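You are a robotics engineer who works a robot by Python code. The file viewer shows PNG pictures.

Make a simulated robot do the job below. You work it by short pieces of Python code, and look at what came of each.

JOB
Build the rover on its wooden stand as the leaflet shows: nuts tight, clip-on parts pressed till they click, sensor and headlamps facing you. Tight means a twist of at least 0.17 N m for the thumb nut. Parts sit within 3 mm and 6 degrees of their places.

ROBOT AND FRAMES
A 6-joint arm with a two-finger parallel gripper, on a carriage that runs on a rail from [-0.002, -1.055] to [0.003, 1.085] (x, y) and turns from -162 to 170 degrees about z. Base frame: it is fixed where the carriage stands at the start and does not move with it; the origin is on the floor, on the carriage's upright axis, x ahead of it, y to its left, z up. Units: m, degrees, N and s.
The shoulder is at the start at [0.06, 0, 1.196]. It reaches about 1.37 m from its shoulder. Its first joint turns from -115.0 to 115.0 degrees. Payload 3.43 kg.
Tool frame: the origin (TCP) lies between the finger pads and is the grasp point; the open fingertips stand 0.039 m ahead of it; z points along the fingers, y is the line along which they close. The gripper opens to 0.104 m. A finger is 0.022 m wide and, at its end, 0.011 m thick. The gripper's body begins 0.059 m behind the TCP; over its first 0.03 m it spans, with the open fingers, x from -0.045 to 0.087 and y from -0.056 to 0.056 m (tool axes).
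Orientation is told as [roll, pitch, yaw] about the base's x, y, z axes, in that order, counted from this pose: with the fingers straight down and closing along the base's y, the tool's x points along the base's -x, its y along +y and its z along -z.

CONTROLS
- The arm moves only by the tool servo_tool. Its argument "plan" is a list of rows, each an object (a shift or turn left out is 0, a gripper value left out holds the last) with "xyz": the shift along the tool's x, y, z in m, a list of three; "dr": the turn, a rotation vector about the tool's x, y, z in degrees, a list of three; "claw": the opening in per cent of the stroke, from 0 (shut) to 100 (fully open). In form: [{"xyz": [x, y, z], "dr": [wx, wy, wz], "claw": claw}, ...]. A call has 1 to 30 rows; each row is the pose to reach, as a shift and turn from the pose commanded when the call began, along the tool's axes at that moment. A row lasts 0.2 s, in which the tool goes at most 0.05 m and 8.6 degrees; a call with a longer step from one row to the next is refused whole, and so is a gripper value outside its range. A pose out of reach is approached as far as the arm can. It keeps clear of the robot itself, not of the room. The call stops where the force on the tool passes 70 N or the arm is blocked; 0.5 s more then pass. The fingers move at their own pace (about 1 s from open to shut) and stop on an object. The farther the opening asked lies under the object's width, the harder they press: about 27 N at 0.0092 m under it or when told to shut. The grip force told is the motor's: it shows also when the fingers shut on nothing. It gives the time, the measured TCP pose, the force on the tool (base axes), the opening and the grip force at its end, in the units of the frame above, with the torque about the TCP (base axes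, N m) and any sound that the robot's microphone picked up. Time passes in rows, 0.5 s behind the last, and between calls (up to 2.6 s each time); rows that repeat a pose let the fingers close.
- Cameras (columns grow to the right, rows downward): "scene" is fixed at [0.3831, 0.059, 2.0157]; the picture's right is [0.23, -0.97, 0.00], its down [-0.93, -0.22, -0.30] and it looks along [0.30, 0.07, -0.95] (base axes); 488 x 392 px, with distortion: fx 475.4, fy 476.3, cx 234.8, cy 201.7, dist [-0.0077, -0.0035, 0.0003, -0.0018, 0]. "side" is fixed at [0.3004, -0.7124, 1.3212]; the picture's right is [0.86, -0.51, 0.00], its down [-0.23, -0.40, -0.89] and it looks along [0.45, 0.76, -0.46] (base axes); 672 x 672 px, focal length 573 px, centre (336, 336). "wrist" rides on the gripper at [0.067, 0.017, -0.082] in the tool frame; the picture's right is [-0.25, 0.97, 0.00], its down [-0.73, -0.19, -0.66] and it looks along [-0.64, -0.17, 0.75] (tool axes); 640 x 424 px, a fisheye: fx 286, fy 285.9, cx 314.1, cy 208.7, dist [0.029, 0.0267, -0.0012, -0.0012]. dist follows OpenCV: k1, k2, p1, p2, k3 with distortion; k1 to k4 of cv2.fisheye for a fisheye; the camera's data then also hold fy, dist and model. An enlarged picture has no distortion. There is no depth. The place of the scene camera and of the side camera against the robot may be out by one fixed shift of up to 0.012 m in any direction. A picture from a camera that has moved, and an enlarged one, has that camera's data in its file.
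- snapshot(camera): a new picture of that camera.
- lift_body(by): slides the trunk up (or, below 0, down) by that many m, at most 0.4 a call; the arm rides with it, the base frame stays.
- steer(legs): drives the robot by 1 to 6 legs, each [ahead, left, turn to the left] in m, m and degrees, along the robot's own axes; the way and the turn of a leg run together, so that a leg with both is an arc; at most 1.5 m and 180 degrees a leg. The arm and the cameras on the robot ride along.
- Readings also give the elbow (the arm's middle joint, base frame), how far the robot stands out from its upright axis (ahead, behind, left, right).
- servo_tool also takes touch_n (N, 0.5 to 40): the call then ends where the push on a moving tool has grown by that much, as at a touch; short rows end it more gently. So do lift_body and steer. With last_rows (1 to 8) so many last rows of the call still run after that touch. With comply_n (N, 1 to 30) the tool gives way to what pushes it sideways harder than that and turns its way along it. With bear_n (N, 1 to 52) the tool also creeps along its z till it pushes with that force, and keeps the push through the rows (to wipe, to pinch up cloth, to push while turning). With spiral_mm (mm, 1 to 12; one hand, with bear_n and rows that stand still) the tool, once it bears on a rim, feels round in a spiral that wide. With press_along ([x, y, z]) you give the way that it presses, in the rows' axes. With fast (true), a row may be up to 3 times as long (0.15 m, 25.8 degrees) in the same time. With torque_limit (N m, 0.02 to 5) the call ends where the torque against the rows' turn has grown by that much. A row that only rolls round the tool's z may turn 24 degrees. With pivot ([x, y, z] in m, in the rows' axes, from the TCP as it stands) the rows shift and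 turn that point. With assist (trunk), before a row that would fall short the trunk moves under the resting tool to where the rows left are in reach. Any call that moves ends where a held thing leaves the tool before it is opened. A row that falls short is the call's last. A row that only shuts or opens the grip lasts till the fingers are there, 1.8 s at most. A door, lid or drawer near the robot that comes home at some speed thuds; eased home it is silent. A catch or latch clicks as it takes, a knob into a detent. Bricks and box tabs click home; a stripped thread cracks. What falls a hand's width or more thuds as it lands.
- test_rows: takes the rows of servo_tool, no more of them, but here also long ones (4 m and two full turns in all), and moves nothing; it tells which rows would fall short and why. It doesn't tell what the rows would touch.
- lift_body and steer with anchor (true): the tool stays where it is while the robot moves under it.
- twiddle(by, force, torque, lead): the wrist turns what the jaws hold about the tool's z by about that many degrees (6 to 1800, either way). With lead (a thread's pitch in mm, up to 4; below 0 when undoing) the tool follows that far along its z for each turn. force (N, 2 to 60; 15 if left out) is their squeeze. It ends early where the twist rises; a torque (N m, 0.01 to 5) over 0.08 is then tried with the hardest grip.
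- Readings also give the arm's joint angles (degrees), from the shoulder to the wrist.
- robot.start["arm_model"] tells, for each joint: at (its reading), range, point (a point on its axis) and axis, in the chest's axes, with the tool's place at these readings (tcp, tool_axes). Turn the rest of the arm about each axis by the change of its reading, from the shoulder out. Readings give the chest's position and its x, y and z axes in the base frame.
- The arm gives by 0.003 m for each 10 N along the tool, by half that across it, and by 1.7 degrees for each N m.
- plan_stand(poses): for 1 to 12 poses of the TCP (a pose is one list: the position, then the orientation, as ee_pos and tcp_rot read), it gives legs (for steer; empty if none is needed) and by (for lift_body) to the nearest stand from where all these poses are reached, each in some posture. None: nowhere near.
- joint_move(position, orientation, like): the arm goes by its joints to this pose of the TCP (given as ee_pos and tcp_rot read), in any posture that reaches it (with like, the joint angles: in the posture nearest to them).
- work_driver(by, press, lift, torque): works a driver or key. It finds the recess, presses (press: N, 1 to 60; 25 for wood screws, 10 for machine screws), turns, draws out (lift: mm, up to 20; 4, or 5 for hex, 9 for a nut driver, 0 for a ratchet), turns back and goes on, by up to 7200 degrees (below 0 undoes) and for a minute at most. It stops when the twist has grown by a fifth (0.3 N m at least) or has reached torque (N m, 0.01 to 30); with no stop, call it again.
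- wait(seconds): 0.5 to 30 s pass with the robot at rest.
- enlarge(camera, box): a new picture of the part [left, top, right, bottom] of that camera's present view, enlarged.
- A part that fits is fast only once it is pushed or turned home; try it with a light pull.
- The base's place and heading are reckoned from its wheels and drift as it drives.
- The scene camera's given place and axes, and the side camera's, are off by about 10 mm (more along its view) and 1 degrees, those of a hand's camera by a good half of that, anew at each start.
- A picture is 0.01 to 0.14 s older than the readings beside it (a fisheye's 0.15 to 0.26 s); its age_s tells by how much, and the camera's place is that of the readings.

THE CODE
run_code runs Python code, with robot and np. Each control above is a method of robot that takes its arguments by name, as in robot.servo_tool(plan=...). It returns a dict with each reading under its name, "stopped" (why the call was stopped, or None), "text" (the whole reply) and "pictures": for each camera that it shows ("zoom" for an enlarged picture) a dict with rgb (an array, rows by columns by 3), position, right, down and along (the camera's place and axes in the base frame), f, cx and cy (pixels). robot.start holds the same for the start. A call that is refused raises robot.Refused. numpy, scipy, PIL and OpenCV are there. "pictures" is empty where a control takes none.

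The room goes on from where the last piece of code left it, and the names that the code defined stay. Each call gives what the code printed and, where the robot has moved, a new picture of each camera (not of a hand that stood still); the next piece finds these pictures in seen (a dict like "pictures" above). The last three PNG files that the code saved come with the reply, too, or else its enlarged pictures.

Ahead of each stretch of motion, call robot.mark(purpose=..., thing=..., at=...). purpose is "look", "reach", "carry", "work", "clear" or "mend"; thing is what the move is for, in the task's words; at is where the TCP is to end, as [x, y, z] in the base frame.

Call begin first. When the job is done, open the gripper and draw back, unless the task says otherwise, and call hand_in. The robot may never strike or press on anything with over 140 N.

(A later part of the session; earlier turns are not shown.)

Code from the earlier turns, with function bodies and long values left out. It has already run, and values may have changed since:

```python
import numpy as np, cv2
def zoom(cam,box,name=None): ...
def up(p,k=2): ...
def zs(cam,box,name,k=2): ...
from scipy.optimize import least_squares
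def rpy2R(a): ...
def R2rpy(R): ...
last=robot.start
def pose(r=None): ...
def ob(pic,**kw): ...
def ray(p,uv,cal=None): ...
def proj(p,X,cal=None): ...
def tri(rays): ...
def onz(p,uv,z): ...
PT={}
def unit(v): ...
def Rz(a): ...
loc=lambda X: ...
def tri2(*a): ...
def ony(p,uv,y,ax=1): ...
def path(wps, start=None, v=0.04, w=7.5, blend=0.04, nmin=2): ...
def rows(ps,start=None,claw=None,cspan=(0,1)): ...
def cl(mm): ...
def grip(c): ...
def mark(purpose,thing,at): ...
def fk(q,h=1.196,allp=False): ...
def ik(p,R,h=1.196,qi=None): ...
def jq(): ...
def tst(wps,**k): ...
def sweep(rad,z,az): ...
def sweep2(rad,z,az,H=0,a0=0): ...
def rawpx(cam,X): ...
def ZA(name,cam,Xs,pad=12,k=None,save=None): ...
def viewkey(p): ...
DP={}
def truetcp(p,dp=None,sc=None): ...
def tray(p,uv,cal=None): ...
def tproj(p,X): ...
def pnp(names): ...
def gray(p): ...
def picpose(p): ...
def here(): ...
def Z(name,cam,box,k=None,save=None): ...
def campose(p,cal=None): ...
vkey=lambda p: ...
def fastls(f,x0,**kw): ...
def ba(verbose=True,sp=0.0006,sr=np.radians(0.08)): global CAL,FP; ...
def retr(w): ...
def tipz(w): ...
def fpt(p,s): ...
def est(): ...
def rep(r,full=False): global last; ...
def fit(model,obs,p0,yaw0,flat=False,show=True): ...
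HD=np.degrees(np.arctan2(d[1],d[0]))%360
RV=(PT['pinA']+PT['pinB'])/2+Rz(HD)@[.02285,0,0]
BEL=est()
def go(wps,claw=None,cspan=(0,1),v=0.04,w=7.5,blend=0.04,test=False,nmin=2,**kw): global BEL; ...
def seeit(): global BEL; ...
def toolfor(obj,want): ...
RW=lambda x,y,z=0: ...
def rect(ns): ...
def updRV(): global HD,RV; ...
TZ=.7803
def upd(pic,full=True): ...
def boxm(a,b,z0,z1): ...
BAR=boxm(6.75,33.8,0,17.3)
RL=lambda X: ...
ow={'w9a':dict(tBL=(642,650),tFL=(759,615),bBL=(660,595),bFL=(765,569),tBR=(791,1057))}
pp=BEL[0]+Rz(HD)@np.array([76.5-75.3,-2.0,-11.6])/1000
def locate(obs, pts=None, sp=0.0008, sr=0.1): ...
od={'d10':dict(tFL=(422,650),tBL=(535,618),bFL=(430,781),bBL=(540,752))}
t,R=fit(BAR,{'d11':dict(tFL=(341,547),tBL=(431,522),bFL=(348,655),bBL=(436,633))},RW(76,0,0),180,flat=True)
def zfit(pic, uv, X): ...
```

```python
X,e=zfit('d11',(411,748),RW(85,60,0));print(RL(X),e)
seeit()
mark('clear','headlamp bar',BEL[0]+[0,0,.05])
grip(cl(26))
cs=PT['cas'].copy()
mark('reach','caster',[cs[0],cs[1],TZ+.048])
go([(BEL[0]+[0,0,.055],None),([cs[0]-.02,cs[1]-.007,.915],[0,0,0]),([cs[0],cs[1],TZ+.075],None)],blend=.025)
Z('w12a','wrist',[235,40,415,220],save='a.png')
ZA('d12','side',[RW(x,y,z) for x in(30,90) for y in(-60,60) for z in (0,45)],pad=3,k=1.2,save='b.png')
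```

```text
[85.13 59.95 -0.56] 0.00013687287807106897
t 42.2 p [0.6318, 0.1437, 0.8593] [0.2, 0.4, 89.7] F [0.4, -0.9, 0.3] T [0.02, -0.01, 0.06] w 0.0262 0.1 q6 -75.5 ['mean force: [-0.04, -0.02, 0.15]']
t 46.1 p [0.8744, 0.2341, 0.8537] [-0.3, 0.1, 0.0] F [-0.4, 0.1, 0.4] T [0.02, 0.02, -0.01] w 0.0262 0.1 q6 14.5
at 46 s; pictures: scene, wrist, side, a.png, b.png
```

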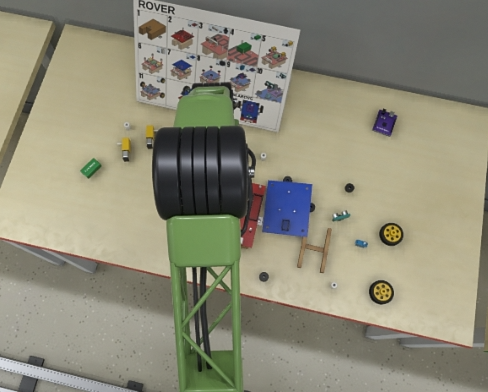

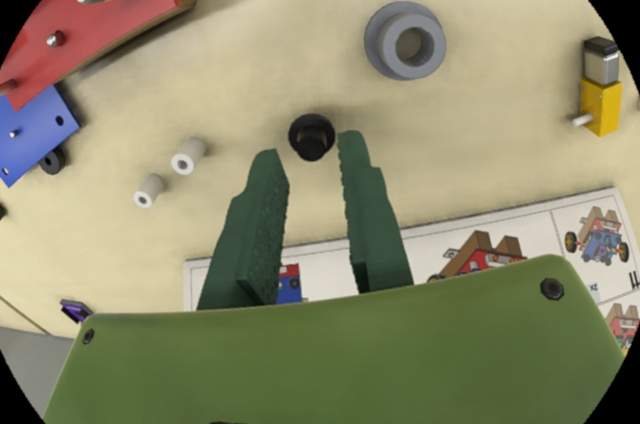

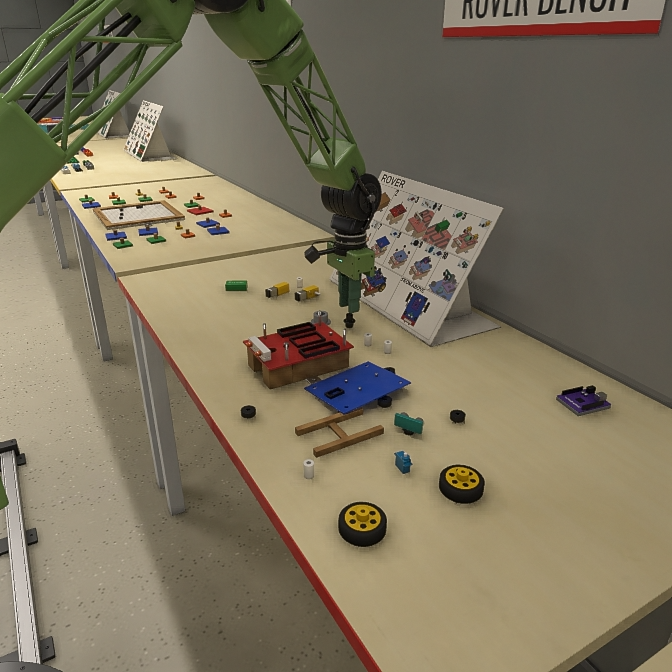

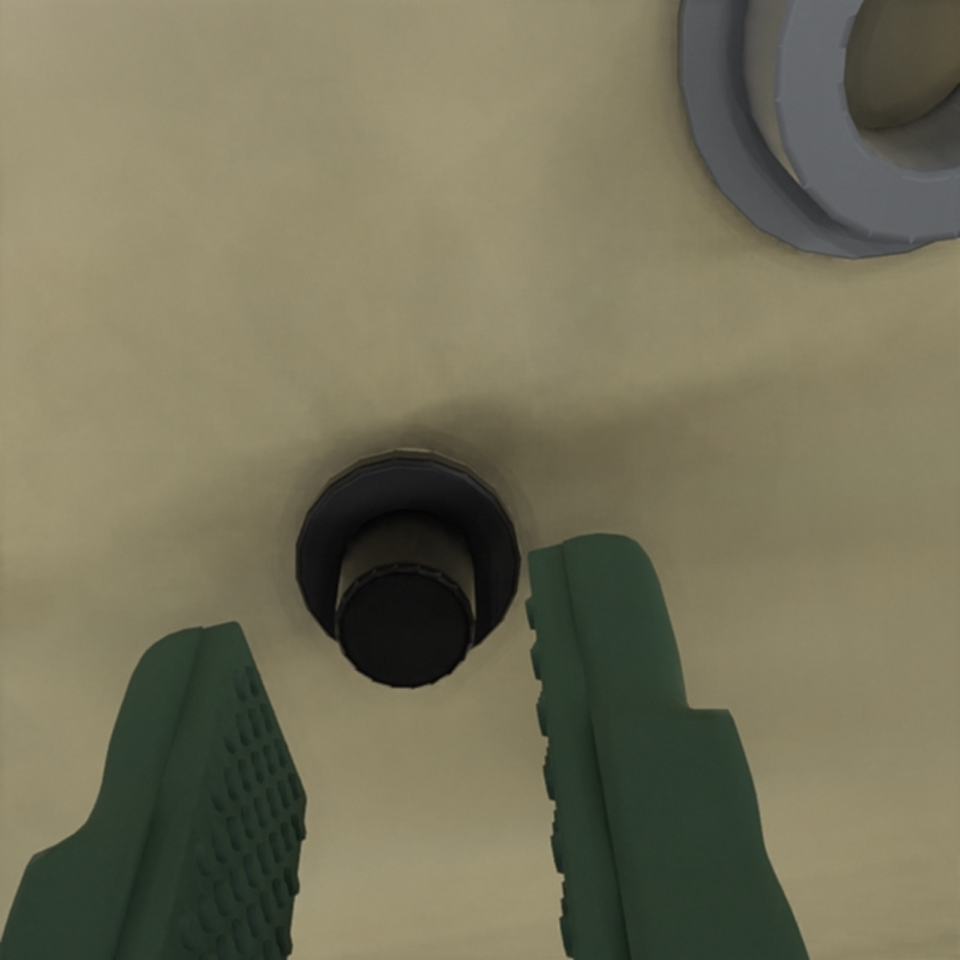

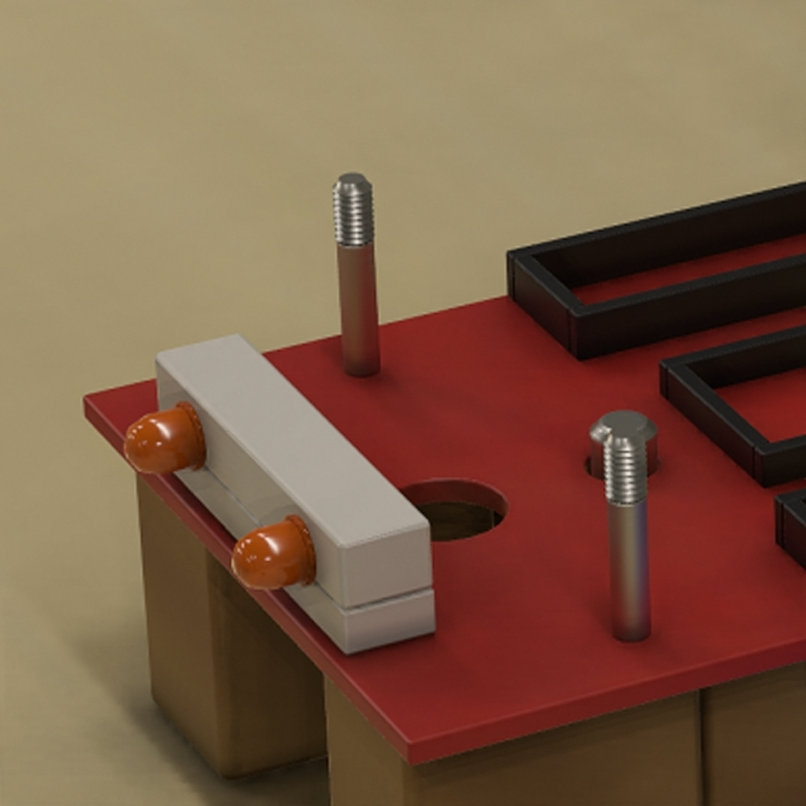

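```python
ob('w12a',cas=(405,629));seeit()
X=onz('w12a',(405,629),PT['cas'][2]);print(X-PT['cas'],BEL[0])
gp=np.array([X[0],X[1],TZ+.0228+tipz(.026)])
mark('reach','caster',gp)
go([(gp,[0,0,0])],v=.01)
grip(0)
if .011<last['grip_width']<.018:
    dz=gp[2]-TZ
    tg=RW(53.6,0,-18)+[0,0,dz]
    mark('carry','caster',tg)
    go([(gp+[0,0,.10],None),(tg+[0.0,.0,.065],None),(tg+[0,0,.024],None)],blend=.025)
    Z('w13a','wrist',[150,60,460,290],k=2,save='a.png')
    ZA('d13','side',[RW(x,y,z) for x in(30,90) for y in(-60,60) for z in (0,45)],pad=3,k=1.5,save='b.png')
```

```text
[0.0013 0.0003 0.    ] [0.8746 0.2349 0.8539]
t 47.3 p [0.8766, 0.2338, 0.8267] [0.2, 0.2, 0.2] F [1.2, 0.0, 0.4] T [0.02, -0.03, -0.04] w 0.0262 0.1 q6 13.5 
t 48.1 p [0.8765, 0.2338, 0.8269] [0.2, 0.2, 0.2] F [0.1, 0.3, -0.5] T [-0.01, 0.0, -0.05] w 0.015 26.6 q6 13.5 ['mean force: [0.12, -0.01, 0.03]']
t 51.0 p [0.655, 0.1425, 0.8828] [0.2, 0.1, 0.2] F [0.5, -0.1, -0.4] T [-0.01, -0.06, -0.01] w 0.015 27.4 q6 9.9
at 51 s; pictures: scene, wrist, side, a.png, b.png
```

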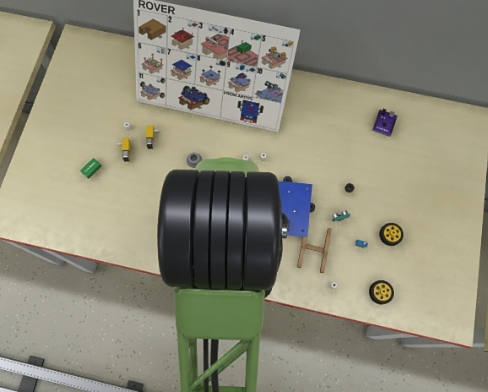

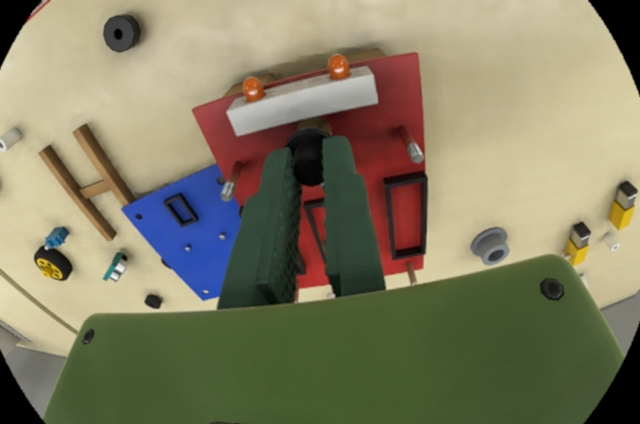

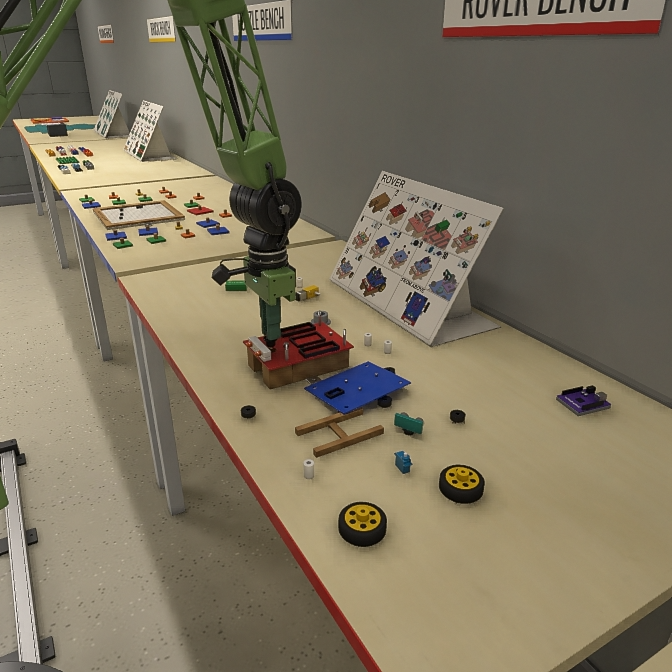

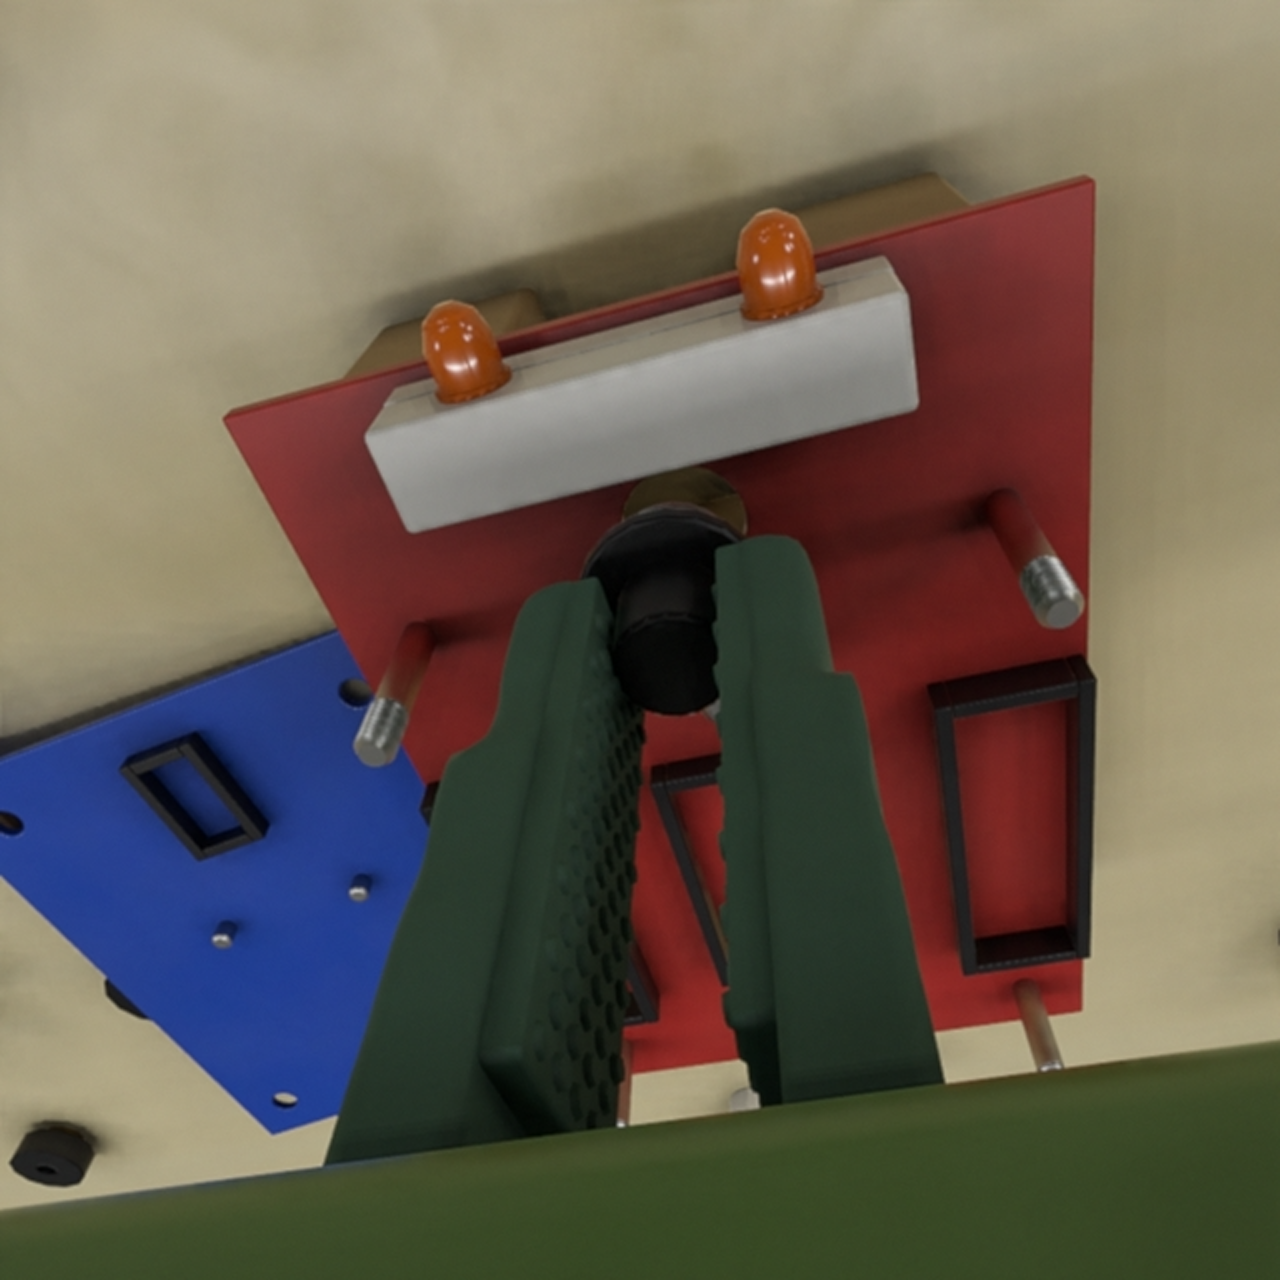

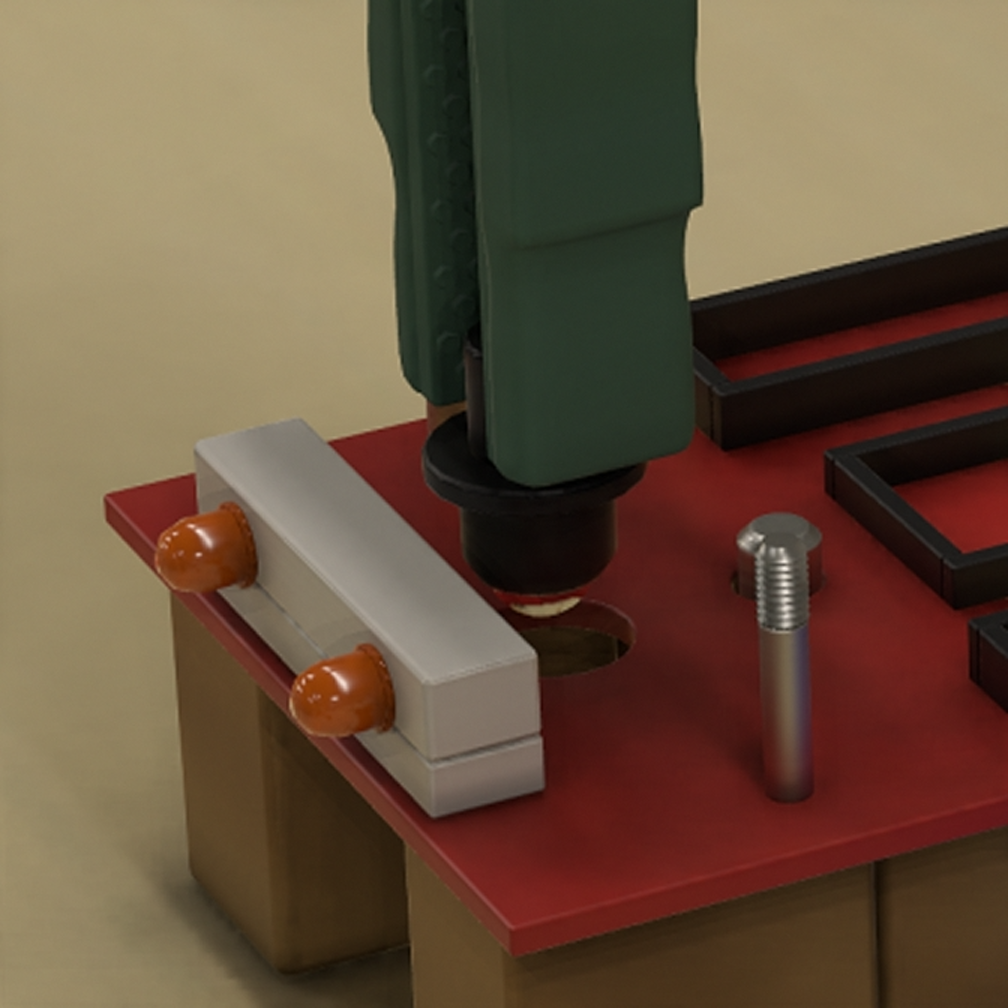

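```python
ob('w13a',Rc1=(223,419),Rc2=(1096,183),Rc3=(1081,1010),Rs1=(374,753),Rs2=(1062,613),bp2=(358,894),bp3=(223,941),bh2=(285,1100),bc2=(273,1134),nut1=(45,1169))
upd('w13a')
T=ony('w13a',(666,668),dz-.0342,2);print('top in tool',T*1000)
top=BEL[0]+BEL[1]@T;print(RL(top),RL(BEL[0]))
for uv in [(539,545),(535,467)]:
    X,e=zfit('d13',uv,top);print(RL(X),e*1000,proj('d13',X))
```

```text
rover [0.7078 0.1436 0.8286] 179.7962038208864 0.0004789021999923593
dp [ 0.16 -0.07 -0.17  0.01  0.07  0.01] cal [-1.77  1.9  -5.25  0.48  0.44 -0.  ] []
top in tool [ 1.1435 -1.1376 13.7586]
[53.9   1.97 39.35] [52.71  0.87 53.11]
[54.5   1.72 13.51] 0.6521357601302907 [544.9825 544.6397]
[54.5   1.72 23.64] 0.6572750621556787 [541.055  466.6423]
at 51 s; pictures: none, as the robot has not moved
```

```python
def press(f=25,sp=2):
    r=rep(robot.servo_tool(plan=[{}]*3,bear_n=f,spiral_mm=sp));seeit();return r
pp=BEL[0]+Rz(HD)@np.array([-.4,-.85,-(39.35-16.2)])/1000
mark('carry','caster',pp)
go([(pp+[0,0,.016],None),(pp+[0,0,-.002],None)],v=.005,blend=0,touch_n=4)
print((est()[0]-pp)*1000)
mark('work','caster',pp)
press(25,2);print((BEL[0]-pp)*1000)
ZA('d14','side',[RW(x,y,z) for x in(30,90) for y in(-60,60) for z in (0,45)],pad=3,k=1.2,save='b.png')
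```

```text
t 53.0 p [0.6571, 0.1437, 0.8609] [0.2, 0.1, 0.2] F [1.3, -0.6, -0.2] T [0.02, -0.01, -0.01] w 0.015 26.7 q6 9.8 ["stopped in row 8: the force on the tool changed by as much as was asked; the commanded pose now lies on the row's line, as far along as the tool got"]
[1.0784 0.5821 3.1443]
t 55.4 p [0.6576, 0.1427, 0.859] [0.3, 0.0, 0.2] F [0.6, 0.8, -0.7] T [0.0, -0.05, -0.01] w 0.015 27.2 q6 9.7 ['mean force: [2.3, 0.39, 9.06]', 'the tool went since the first touch: [0.0007, -0.0001, -0.0008]', 'heard: snap', 'stopped in row 3: it sank and bears again, or is held from two sides; the commanded pose is now the measured one']
[ 1.6219 -0.8492  0.1269]
at 55 s; pictures: scene, wrist, side, b.png
```

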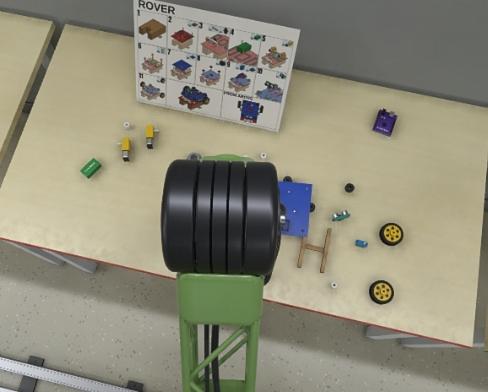

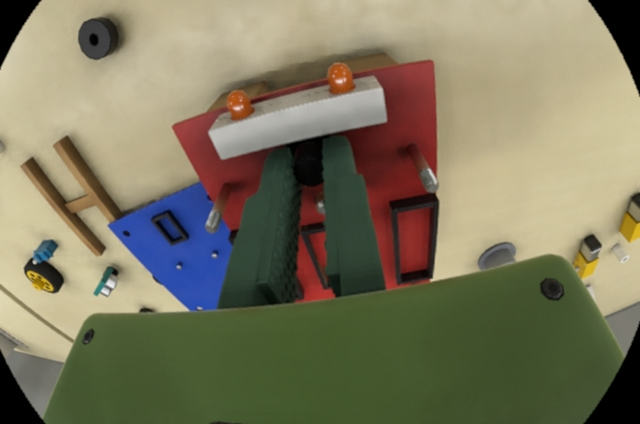

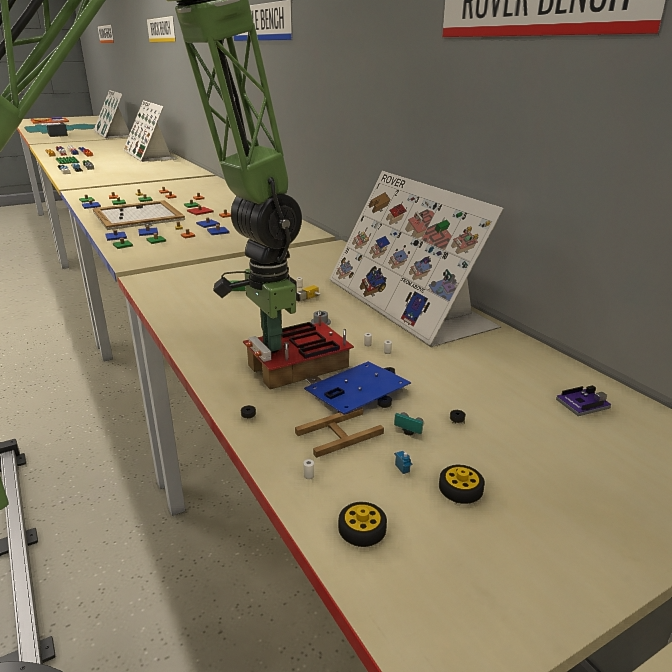

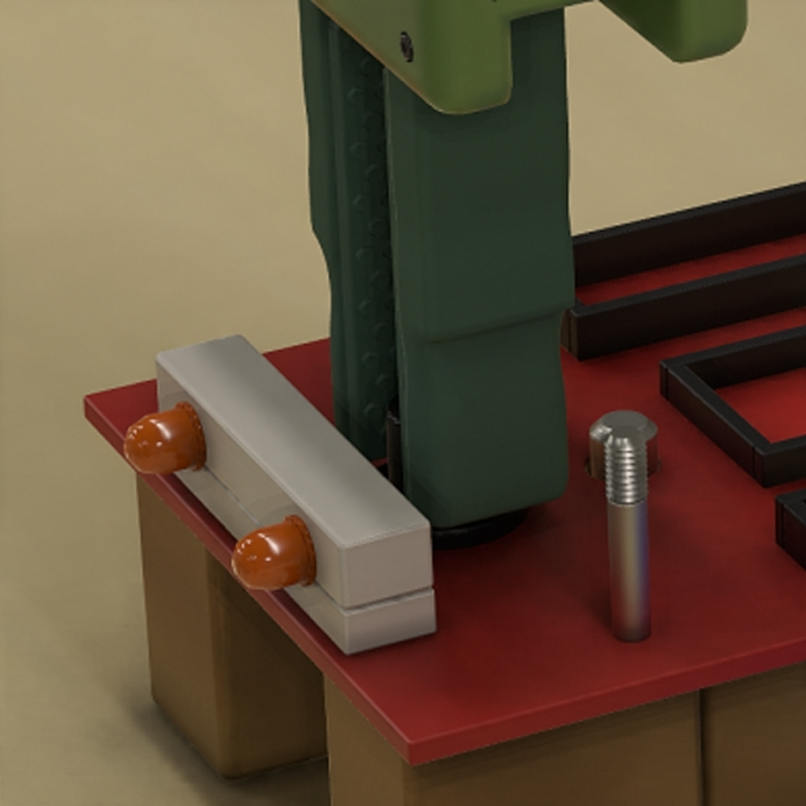

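```python
mark('clear','caster',BEL[0]+[0,0,.05])
grip(cl(23))
bc,baa,*_=rect(['ba1','ba2','ba3','ba4'])
mark('reach','battery pack',[bc[0],bc[1],TZ+.036])
go([(BEL[0]+[0,0,.06],None),([bc[0]-.005,bc[1]-.04,.91],[0,0,baa]),([bc[0],bc[1],TZ+.068],None)],claw=cl(40),cspan=(.2,1),blend=.03)
Z('w15a','wrist',[220,45,420,245],save='a.png')
Z('w15b','wrist',[380,110,580,270],save='b.png')
```

```text
t 55.9 p [0.6575, 0.1427, 0.8591] [0.2, 0.0, 0.2] F [-0.3, -0.9, -0.6] T [0.02, -0.02, -0.01] w 0.0225 0.1 q6 9.7 ['mean force: [0.01, 0.26, 0.05]']
t 59.4 p [0.7498, 0.5643, 0.8461] [0.0, 0.0, -28.1] F [-0.2, -0.5, -0.2] T [0.0, 0.02, -0.01] w 0.0395 0.2 q6 65.8
at 59 s; pictures: scene, wrist, side, a.png, b.png
```

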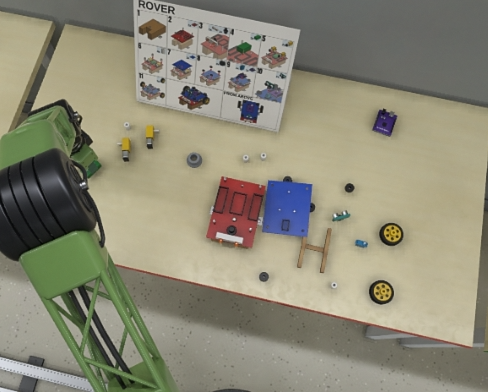

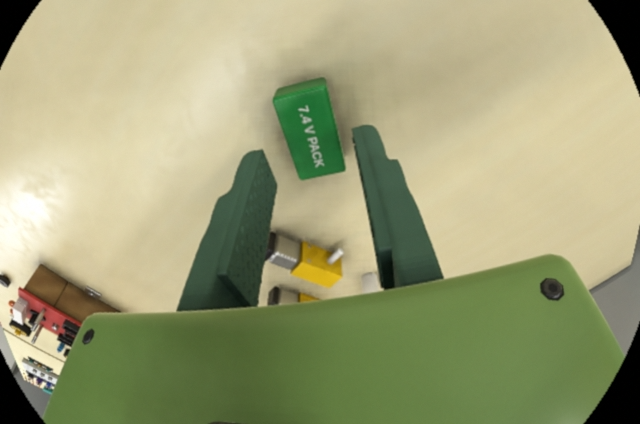

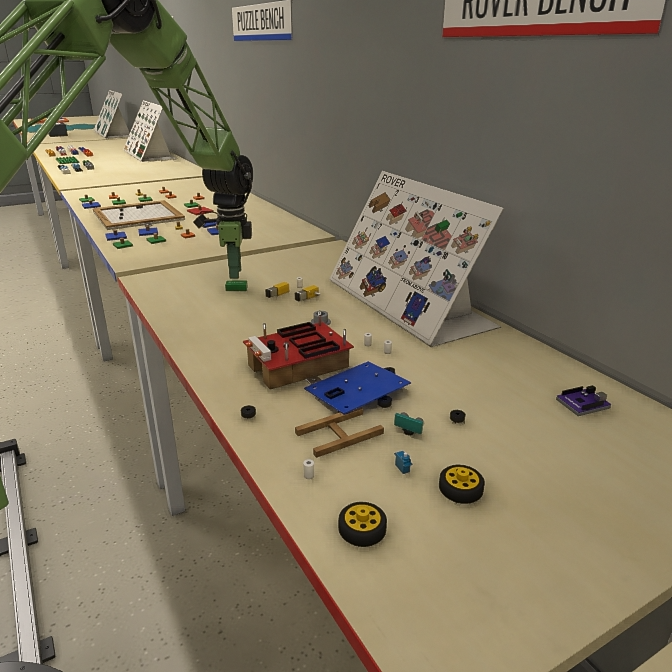

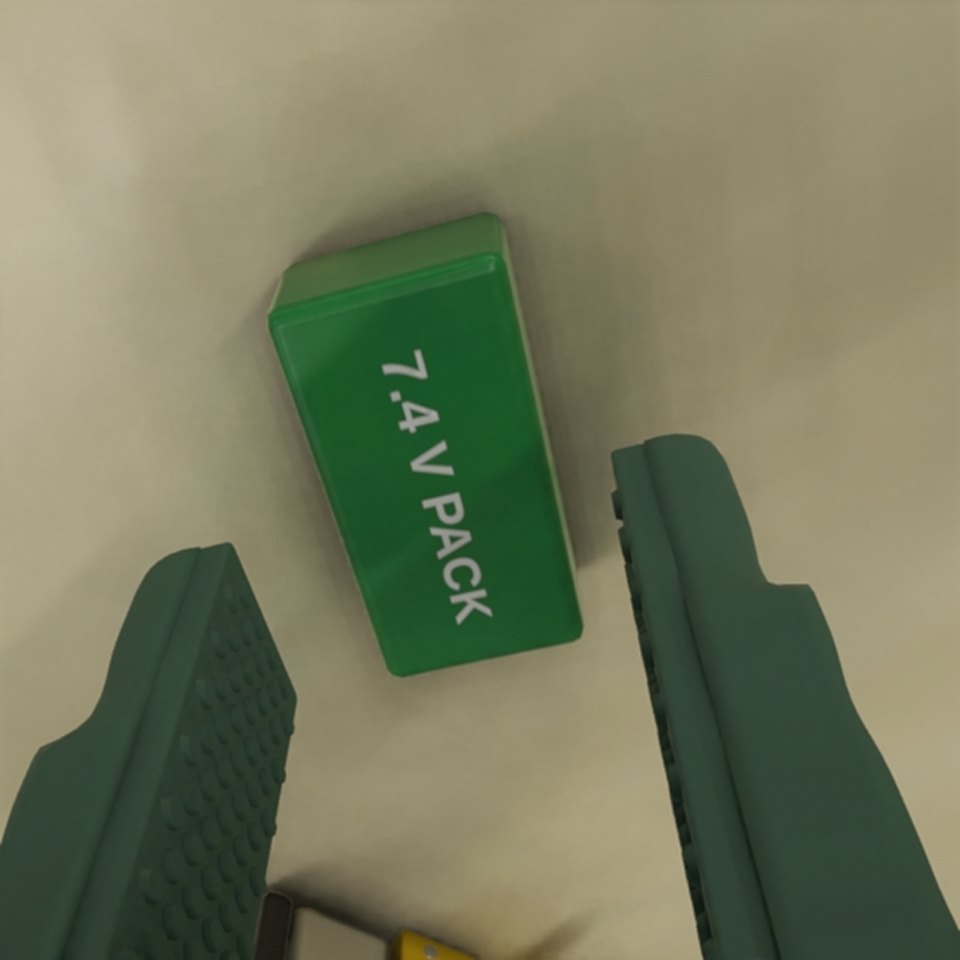

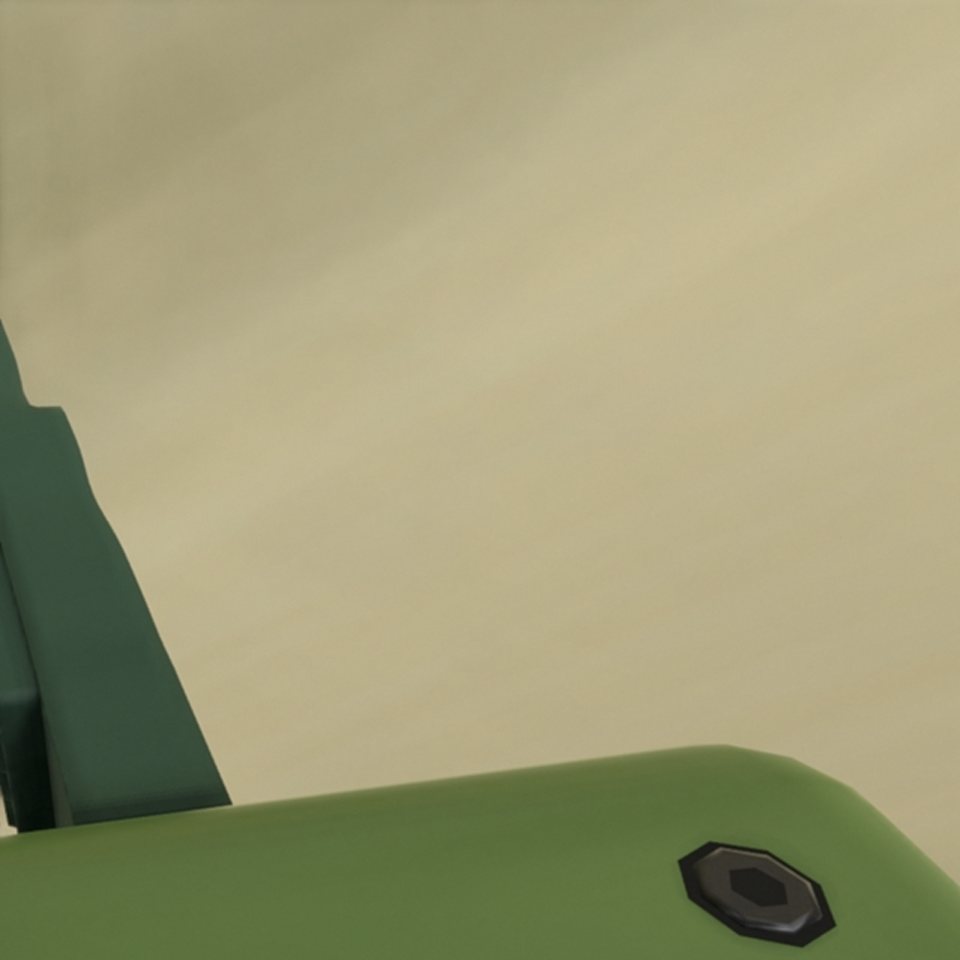

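```python
seeit()
BAT=boxm(25.6,13.6,.4,17.7)
t,R=fit(BAT,{'w15a':dict(tFR=(503,255),tBR=(584,639),tBL=(393,678),tFL=(268,317),bFR=(497,210),bFL=(287,266))},[bc[0],bc[1],TZ],baa+180,flat=True)
ya=np.degrees(np.arctan2(R[1,0],R[0,0]))-180
gp=np.array([t[0],t[1],(TZ+t[2])/2+.0085+tipz(.028)])
mark('reach','battery pack',gp)
go([(gp,[0,0,ya])],v=.012)
grip(cl(14))
if .024<last['grip_width']<.031:
    dz=.0085+tipz(.028)
    tg=RW(-19.8,0,0)+[0,0,dz]
    mark('carry','battery pack',tg)
    go([(gp+[0,-.01,.105],None),(tg+[0.0,.0,.06],[0,0,HD-180]),(tg+[0,0,.012],None)],blend=.025)
    Z('w16a','wrist',[140,0,460,290],k=2,save='a.png')
    ZA('d16','side',[RW(x,y,z) for x in(-55,20) for y in(-60,60) for z in (0,35)],pad=3,k=1.5,save='b.png')
```

```text
fit [  0.7498   0.5643   0.7789 151.4837] rms 1.0 []
t 60.8 p [0.7489, 0.5647, 0.8141] [0.0, 0.1, -28.6] F [0.1, -0.8, -0.1] T [-0.02, -0.01, 0.02] w 0.0395 0.0 q6 66.2 
t 61.3 p [0.7489, 0.5647, 0.8143] [0.0, 0.1, -28.6] F [0.2, -0.6, 0.0] T [0.01, -0.02, 0.01] w 0.0278 27.1 q6 66.2 ['mean force: [0.33, -0.17, -0.26]']
t 65.0 p [0.7269, 0.1418, 0.8759] [0.1, 0.1, -0.1] F [0.1, 0.6, 0.0] T [0.01, 0.04, -0.02] w 0.0278 26.7 q6 9.8
at 65 s; pictures: scene, wrist, side, a.png, b.png
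```

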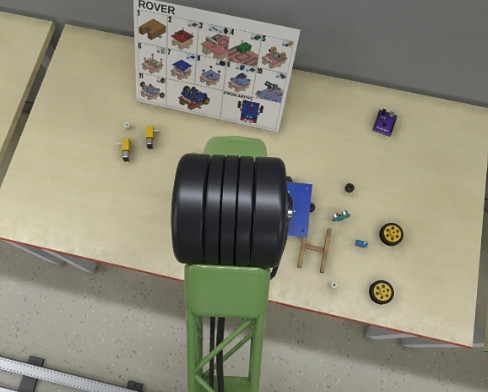

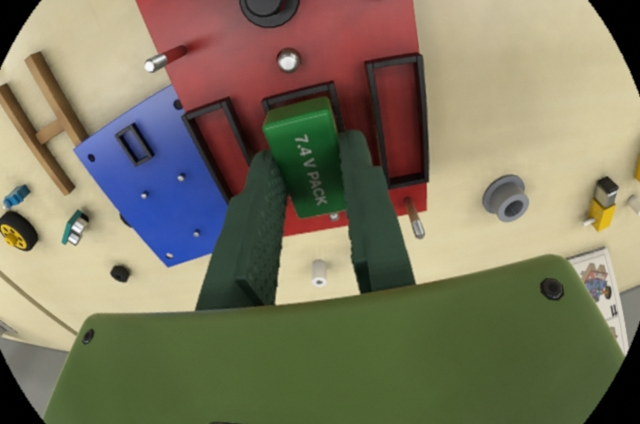

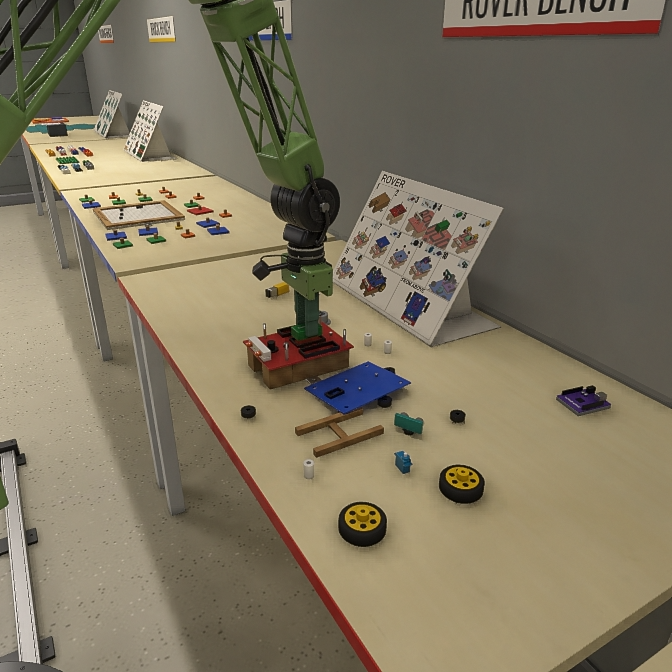

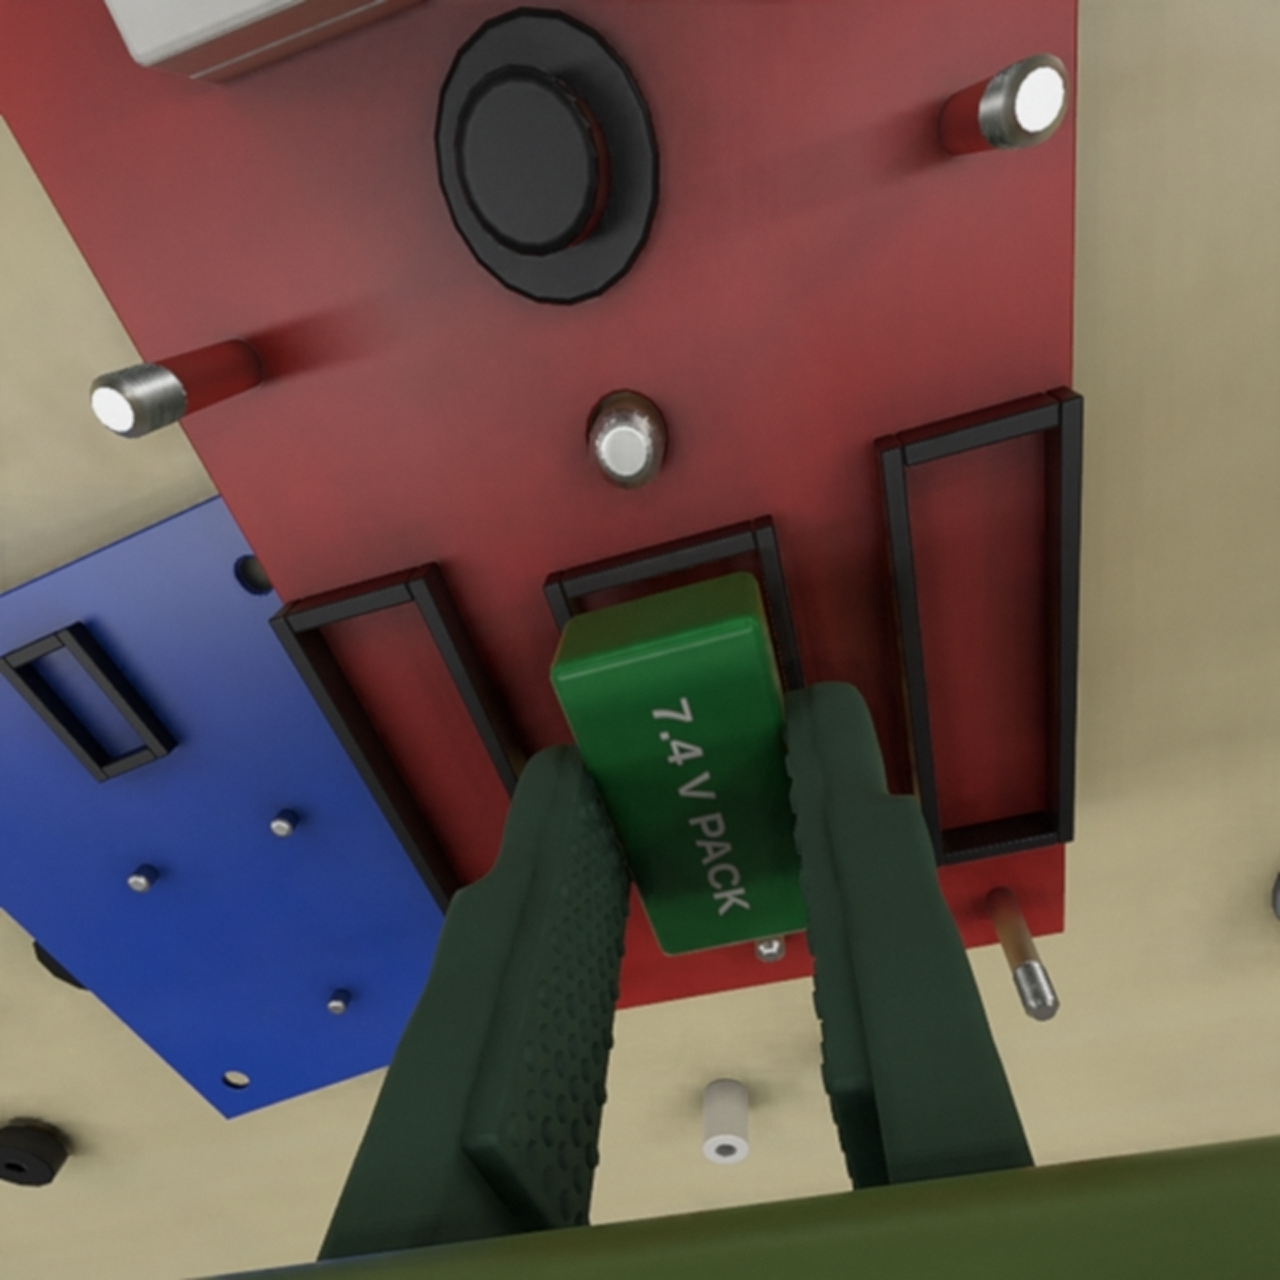

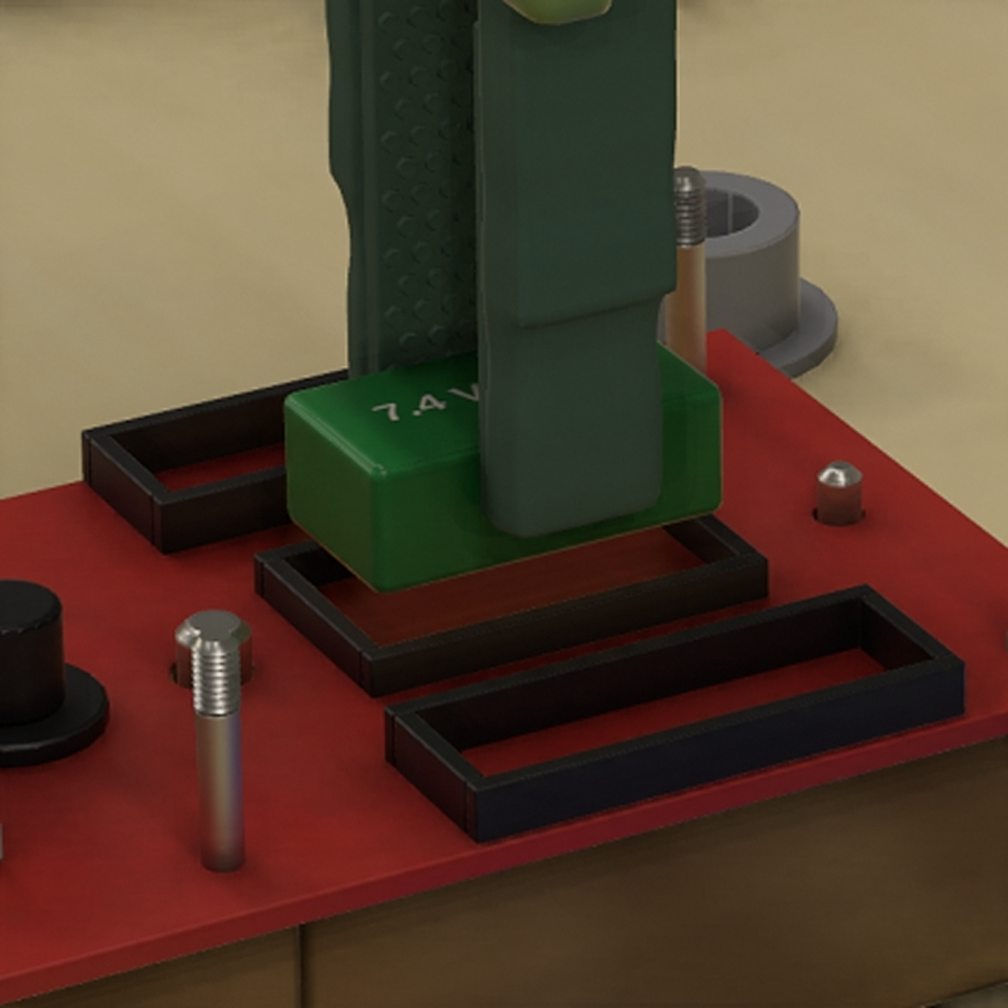

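```python
ob('w16a',Rs1=(111,408),Rs2=(1039,99),Rs3=(1042,1012),Rc3=(1063,932),pinA=(623,452),pinB=(770,953),bp2=(281,827),bp3=(139,882),bp1=(336,1007),bh2=(236,1079),bc2=(228,1119),sp3=(725,1149),nut1=(14,1167))
upd('w16a')
ow={'w16a':dict(tFR=(762,619),tBL=(664,956),tFL=(551,675),bFR=(752,571),bFL=(570,617))};od={'d16':dict(tFR=(283,400),tFL=(377,476),tBL=(724,392),bFL=(381,594),bBL=(724,508),bFR=(287,515))}
t,R=fit(BAT,ow,RW(-20,0,12),180,flat=True);print(RL(t))
t,R=fit(BAT,{**ow,**od},RW(-20,0,12),180);print(RL(t),RL(BEL[0]),R2rpy(BEL[1]))
for nm,uv,z in [('bFLi',(567,601),6),('bFRi',(757,552),6),('bFLo',(544,589),6),('bFRo',(775,529),6),('mRFi',(905,464),8),('mRFi',(1059,426),8),('mRBi',(945,847),8),('mRBi',(1059,830),8),('mRBo',(1074,841),8),('mRFo',(1083,401),8),('mLFo',(271,623),8)]:print(nm,RL(onz('w16a',uv,RV[2]+z/1000)))
for nm,uv,z in [('bBLo',(768,562),6),('bFLo',(370,661),6),('bFRo',(254,555),6),('mLBLo',(964,661),8),('mLFLo',(476,787),8)]:print(nm,RL(onz('d16',uv,RV[2]+z/1000-.0004)))
```

```text
rover [0.7079 0.1435 0.8285] 179.76795516301001 0.00048202235448679964
dp [-0.42  0.7   0.57 -0.06  0.02  0.  ] cal [-1.73  1.91 -5.32  0.48  0.45 -0.01] []
fit [  0.727    0.1437   0.8417 179.7616] rms 2.0 []
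[-19.13  -0.36  13.23]
fit [  0.7272   0.1435   0.8408 179.848    0.6151  -0.1074] rms 1.7 []
[-19.35  -0.13  12.33] [-18.72  -0.24  47.5 ] [-0.0395  0.1769 -0.0743]
bFLi [ 6.69 14.62  6.  ]
bFRi [  6.56 -14.52   6.  ]
bFLo [ 9.21 17.32  6.  ]
bFRo [  9.   -17.66   6.  ]
mRFi [ 13.32 -36.13   8.  ]
mRFi [ 12.86 -55.93   8.  ]
mRBi [-51.13 -36.51   8.  ]
mRBi [-52.29 -56.35   8.  ]
mRBo [-55.39 -58.96   8.  ]
mRFo [ 15.   -58.86   8.  ]
mLFo [15.2  58.63  8.  ]
bBLo [-49.31  17.33   5.6 ]
bFLo [ 9.53 16.78  5.6 ]
bFRo [  9.32 -18.01   5.6 ]
mLBLo [-55.69  57.88   7.6 ]
mLFLo [14.93 57.23  7.6 ]
at 65 s; pictures: none, as the robot has not moved
```

```python
pp=BEL[0]+Rz(HD)@np.array([-.65,.15,-12.7])/1000
mark('carry','battery pack',pp)
go([(pp+[0,0,.008],[0,0,HD-180]),(pp+[0,0,-.002],None)],v=.004,blend=0,touch_n=4)
print((est()[0]-pp)*1000)
mark('work','battery pack',pp)
press(25,2);print((BEL[0]-pp)*1000)
ZA('d17','side',[RW(x,y,z) for x in(-55,20) for y in(-60,60) for z in (0,35)],pad=3,k=1.2,save='b.png')
```

```text
t 66.7 p [0.7284, 0.1419, 0.8632] [0.1, -0.3, -0.6] F [-1.8, 0.3, 0.8] T [0.01, 0.03, 0.03] w 0.0278 26.7 q6 10.2 ["stopped in row 6: the force on the tool changed by as much as was asked; the commanded pose now lies on the row's line, as far along as the tool got"]
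[ 1.1247 -0.1958  0.4407]
t 83.5 p [0.729, 0.1418, 0.8651] [2.1, -0.1, -0.4] F [-2.8, -0.3, 6.3] T [-0.13, -0.09, -0.07] w 0.0278 26.8 q6 4.0 ['mean force: [0.04, 0.28, 7.22]', 'the tool went since the first touch: [0.0008, -0.0012, 0.0002]']
[ 1.8982 -1.1979  1.0245]
at 84 s; pictures: scene, wrist, side, b.png
```

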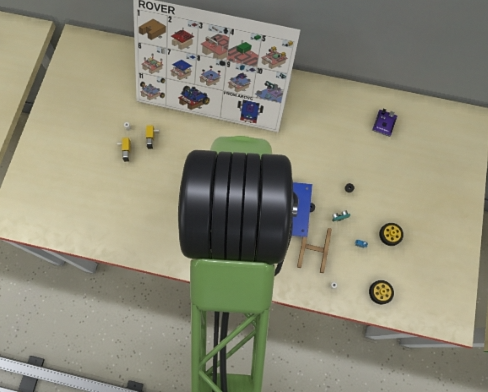

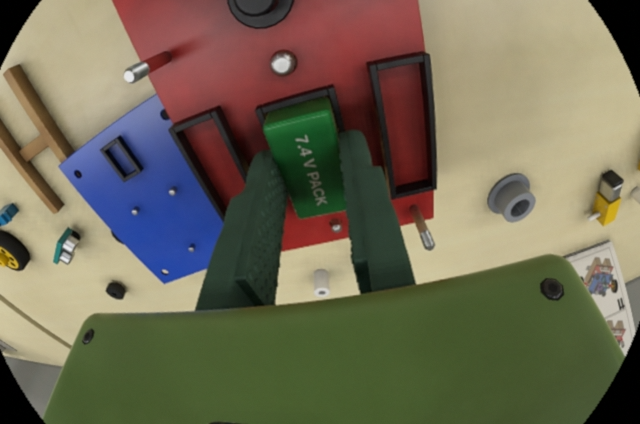

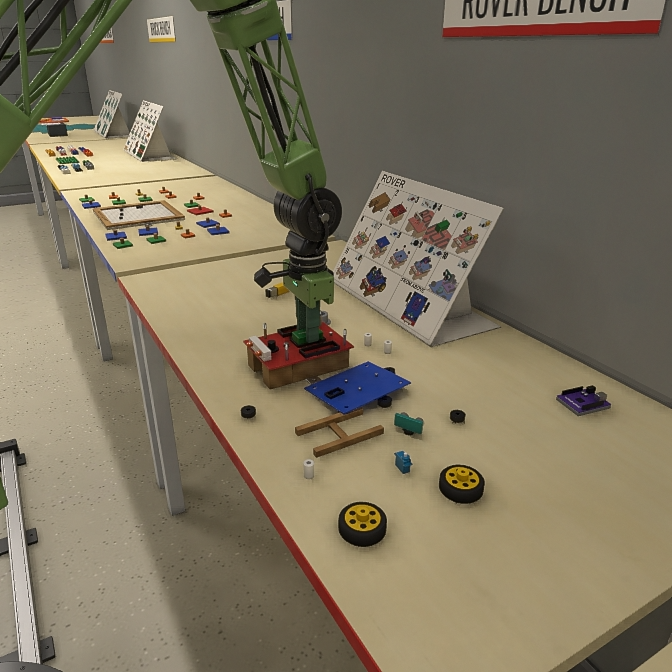

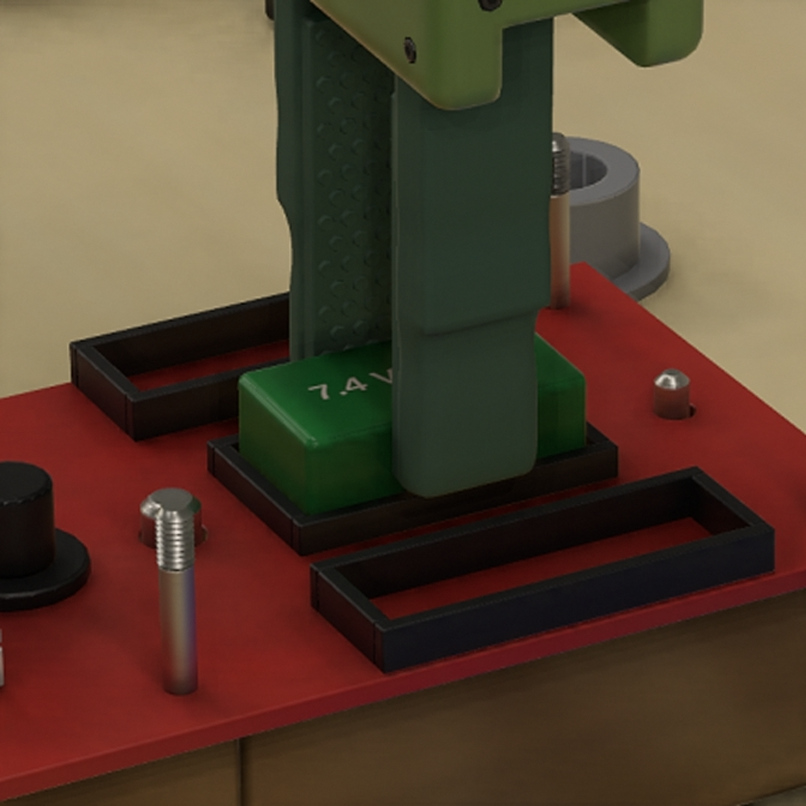

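```python
def bear(f=25,n=5,**kw):
    r=rep(robot.servo_tool(plan=[{}]*n,bear_n=f,**kw));seeit();return r
mark('work','battery pack',pp)
tip=BEL[0]+BEL[1]@[0,0,.034]
R1=rpy2R([0,0,HD-180]);p1=tip-R1@[0,0,.034]
print(RL(tip),RL(p1))
go([(p1+[-.0005,0,.0005],R1)],v=.002,w=1)
bear(28,6);print((BEL[0]-pp)*1000)
ZA('d17','side',[RW(x,y,z) for x in(-55,20) for y in(-60,60) for z in (0,35)],pad=3,k=1.2,save='b.png')
```

```text
[-21.33  -0.12   1.85] [-21.33  -0.12  35.85]
t 85.1 p [0.7268, 0.1433, 0.8636] [0.1, -0.1, -0.7] F [0.2, -2.5, 5.0] T [0.02, -0.13, 0.0] w 0.0278 27.1 q6 11.0 
t 86.4 p [0.7268, 0.1432, 0.8635] [0.1, -0.2, -0.8] F [-2.5, -1.3, 27.1] T [0.1, -0.02, 0.01] w 0.0278 27.5 q6 10.3 ['mean force: [-1.49, -1.57, 23.28]']
[ 0.6234  0.2088 -0.0434]
at 86 s; pictures: scene, wrist, side, b.png
```

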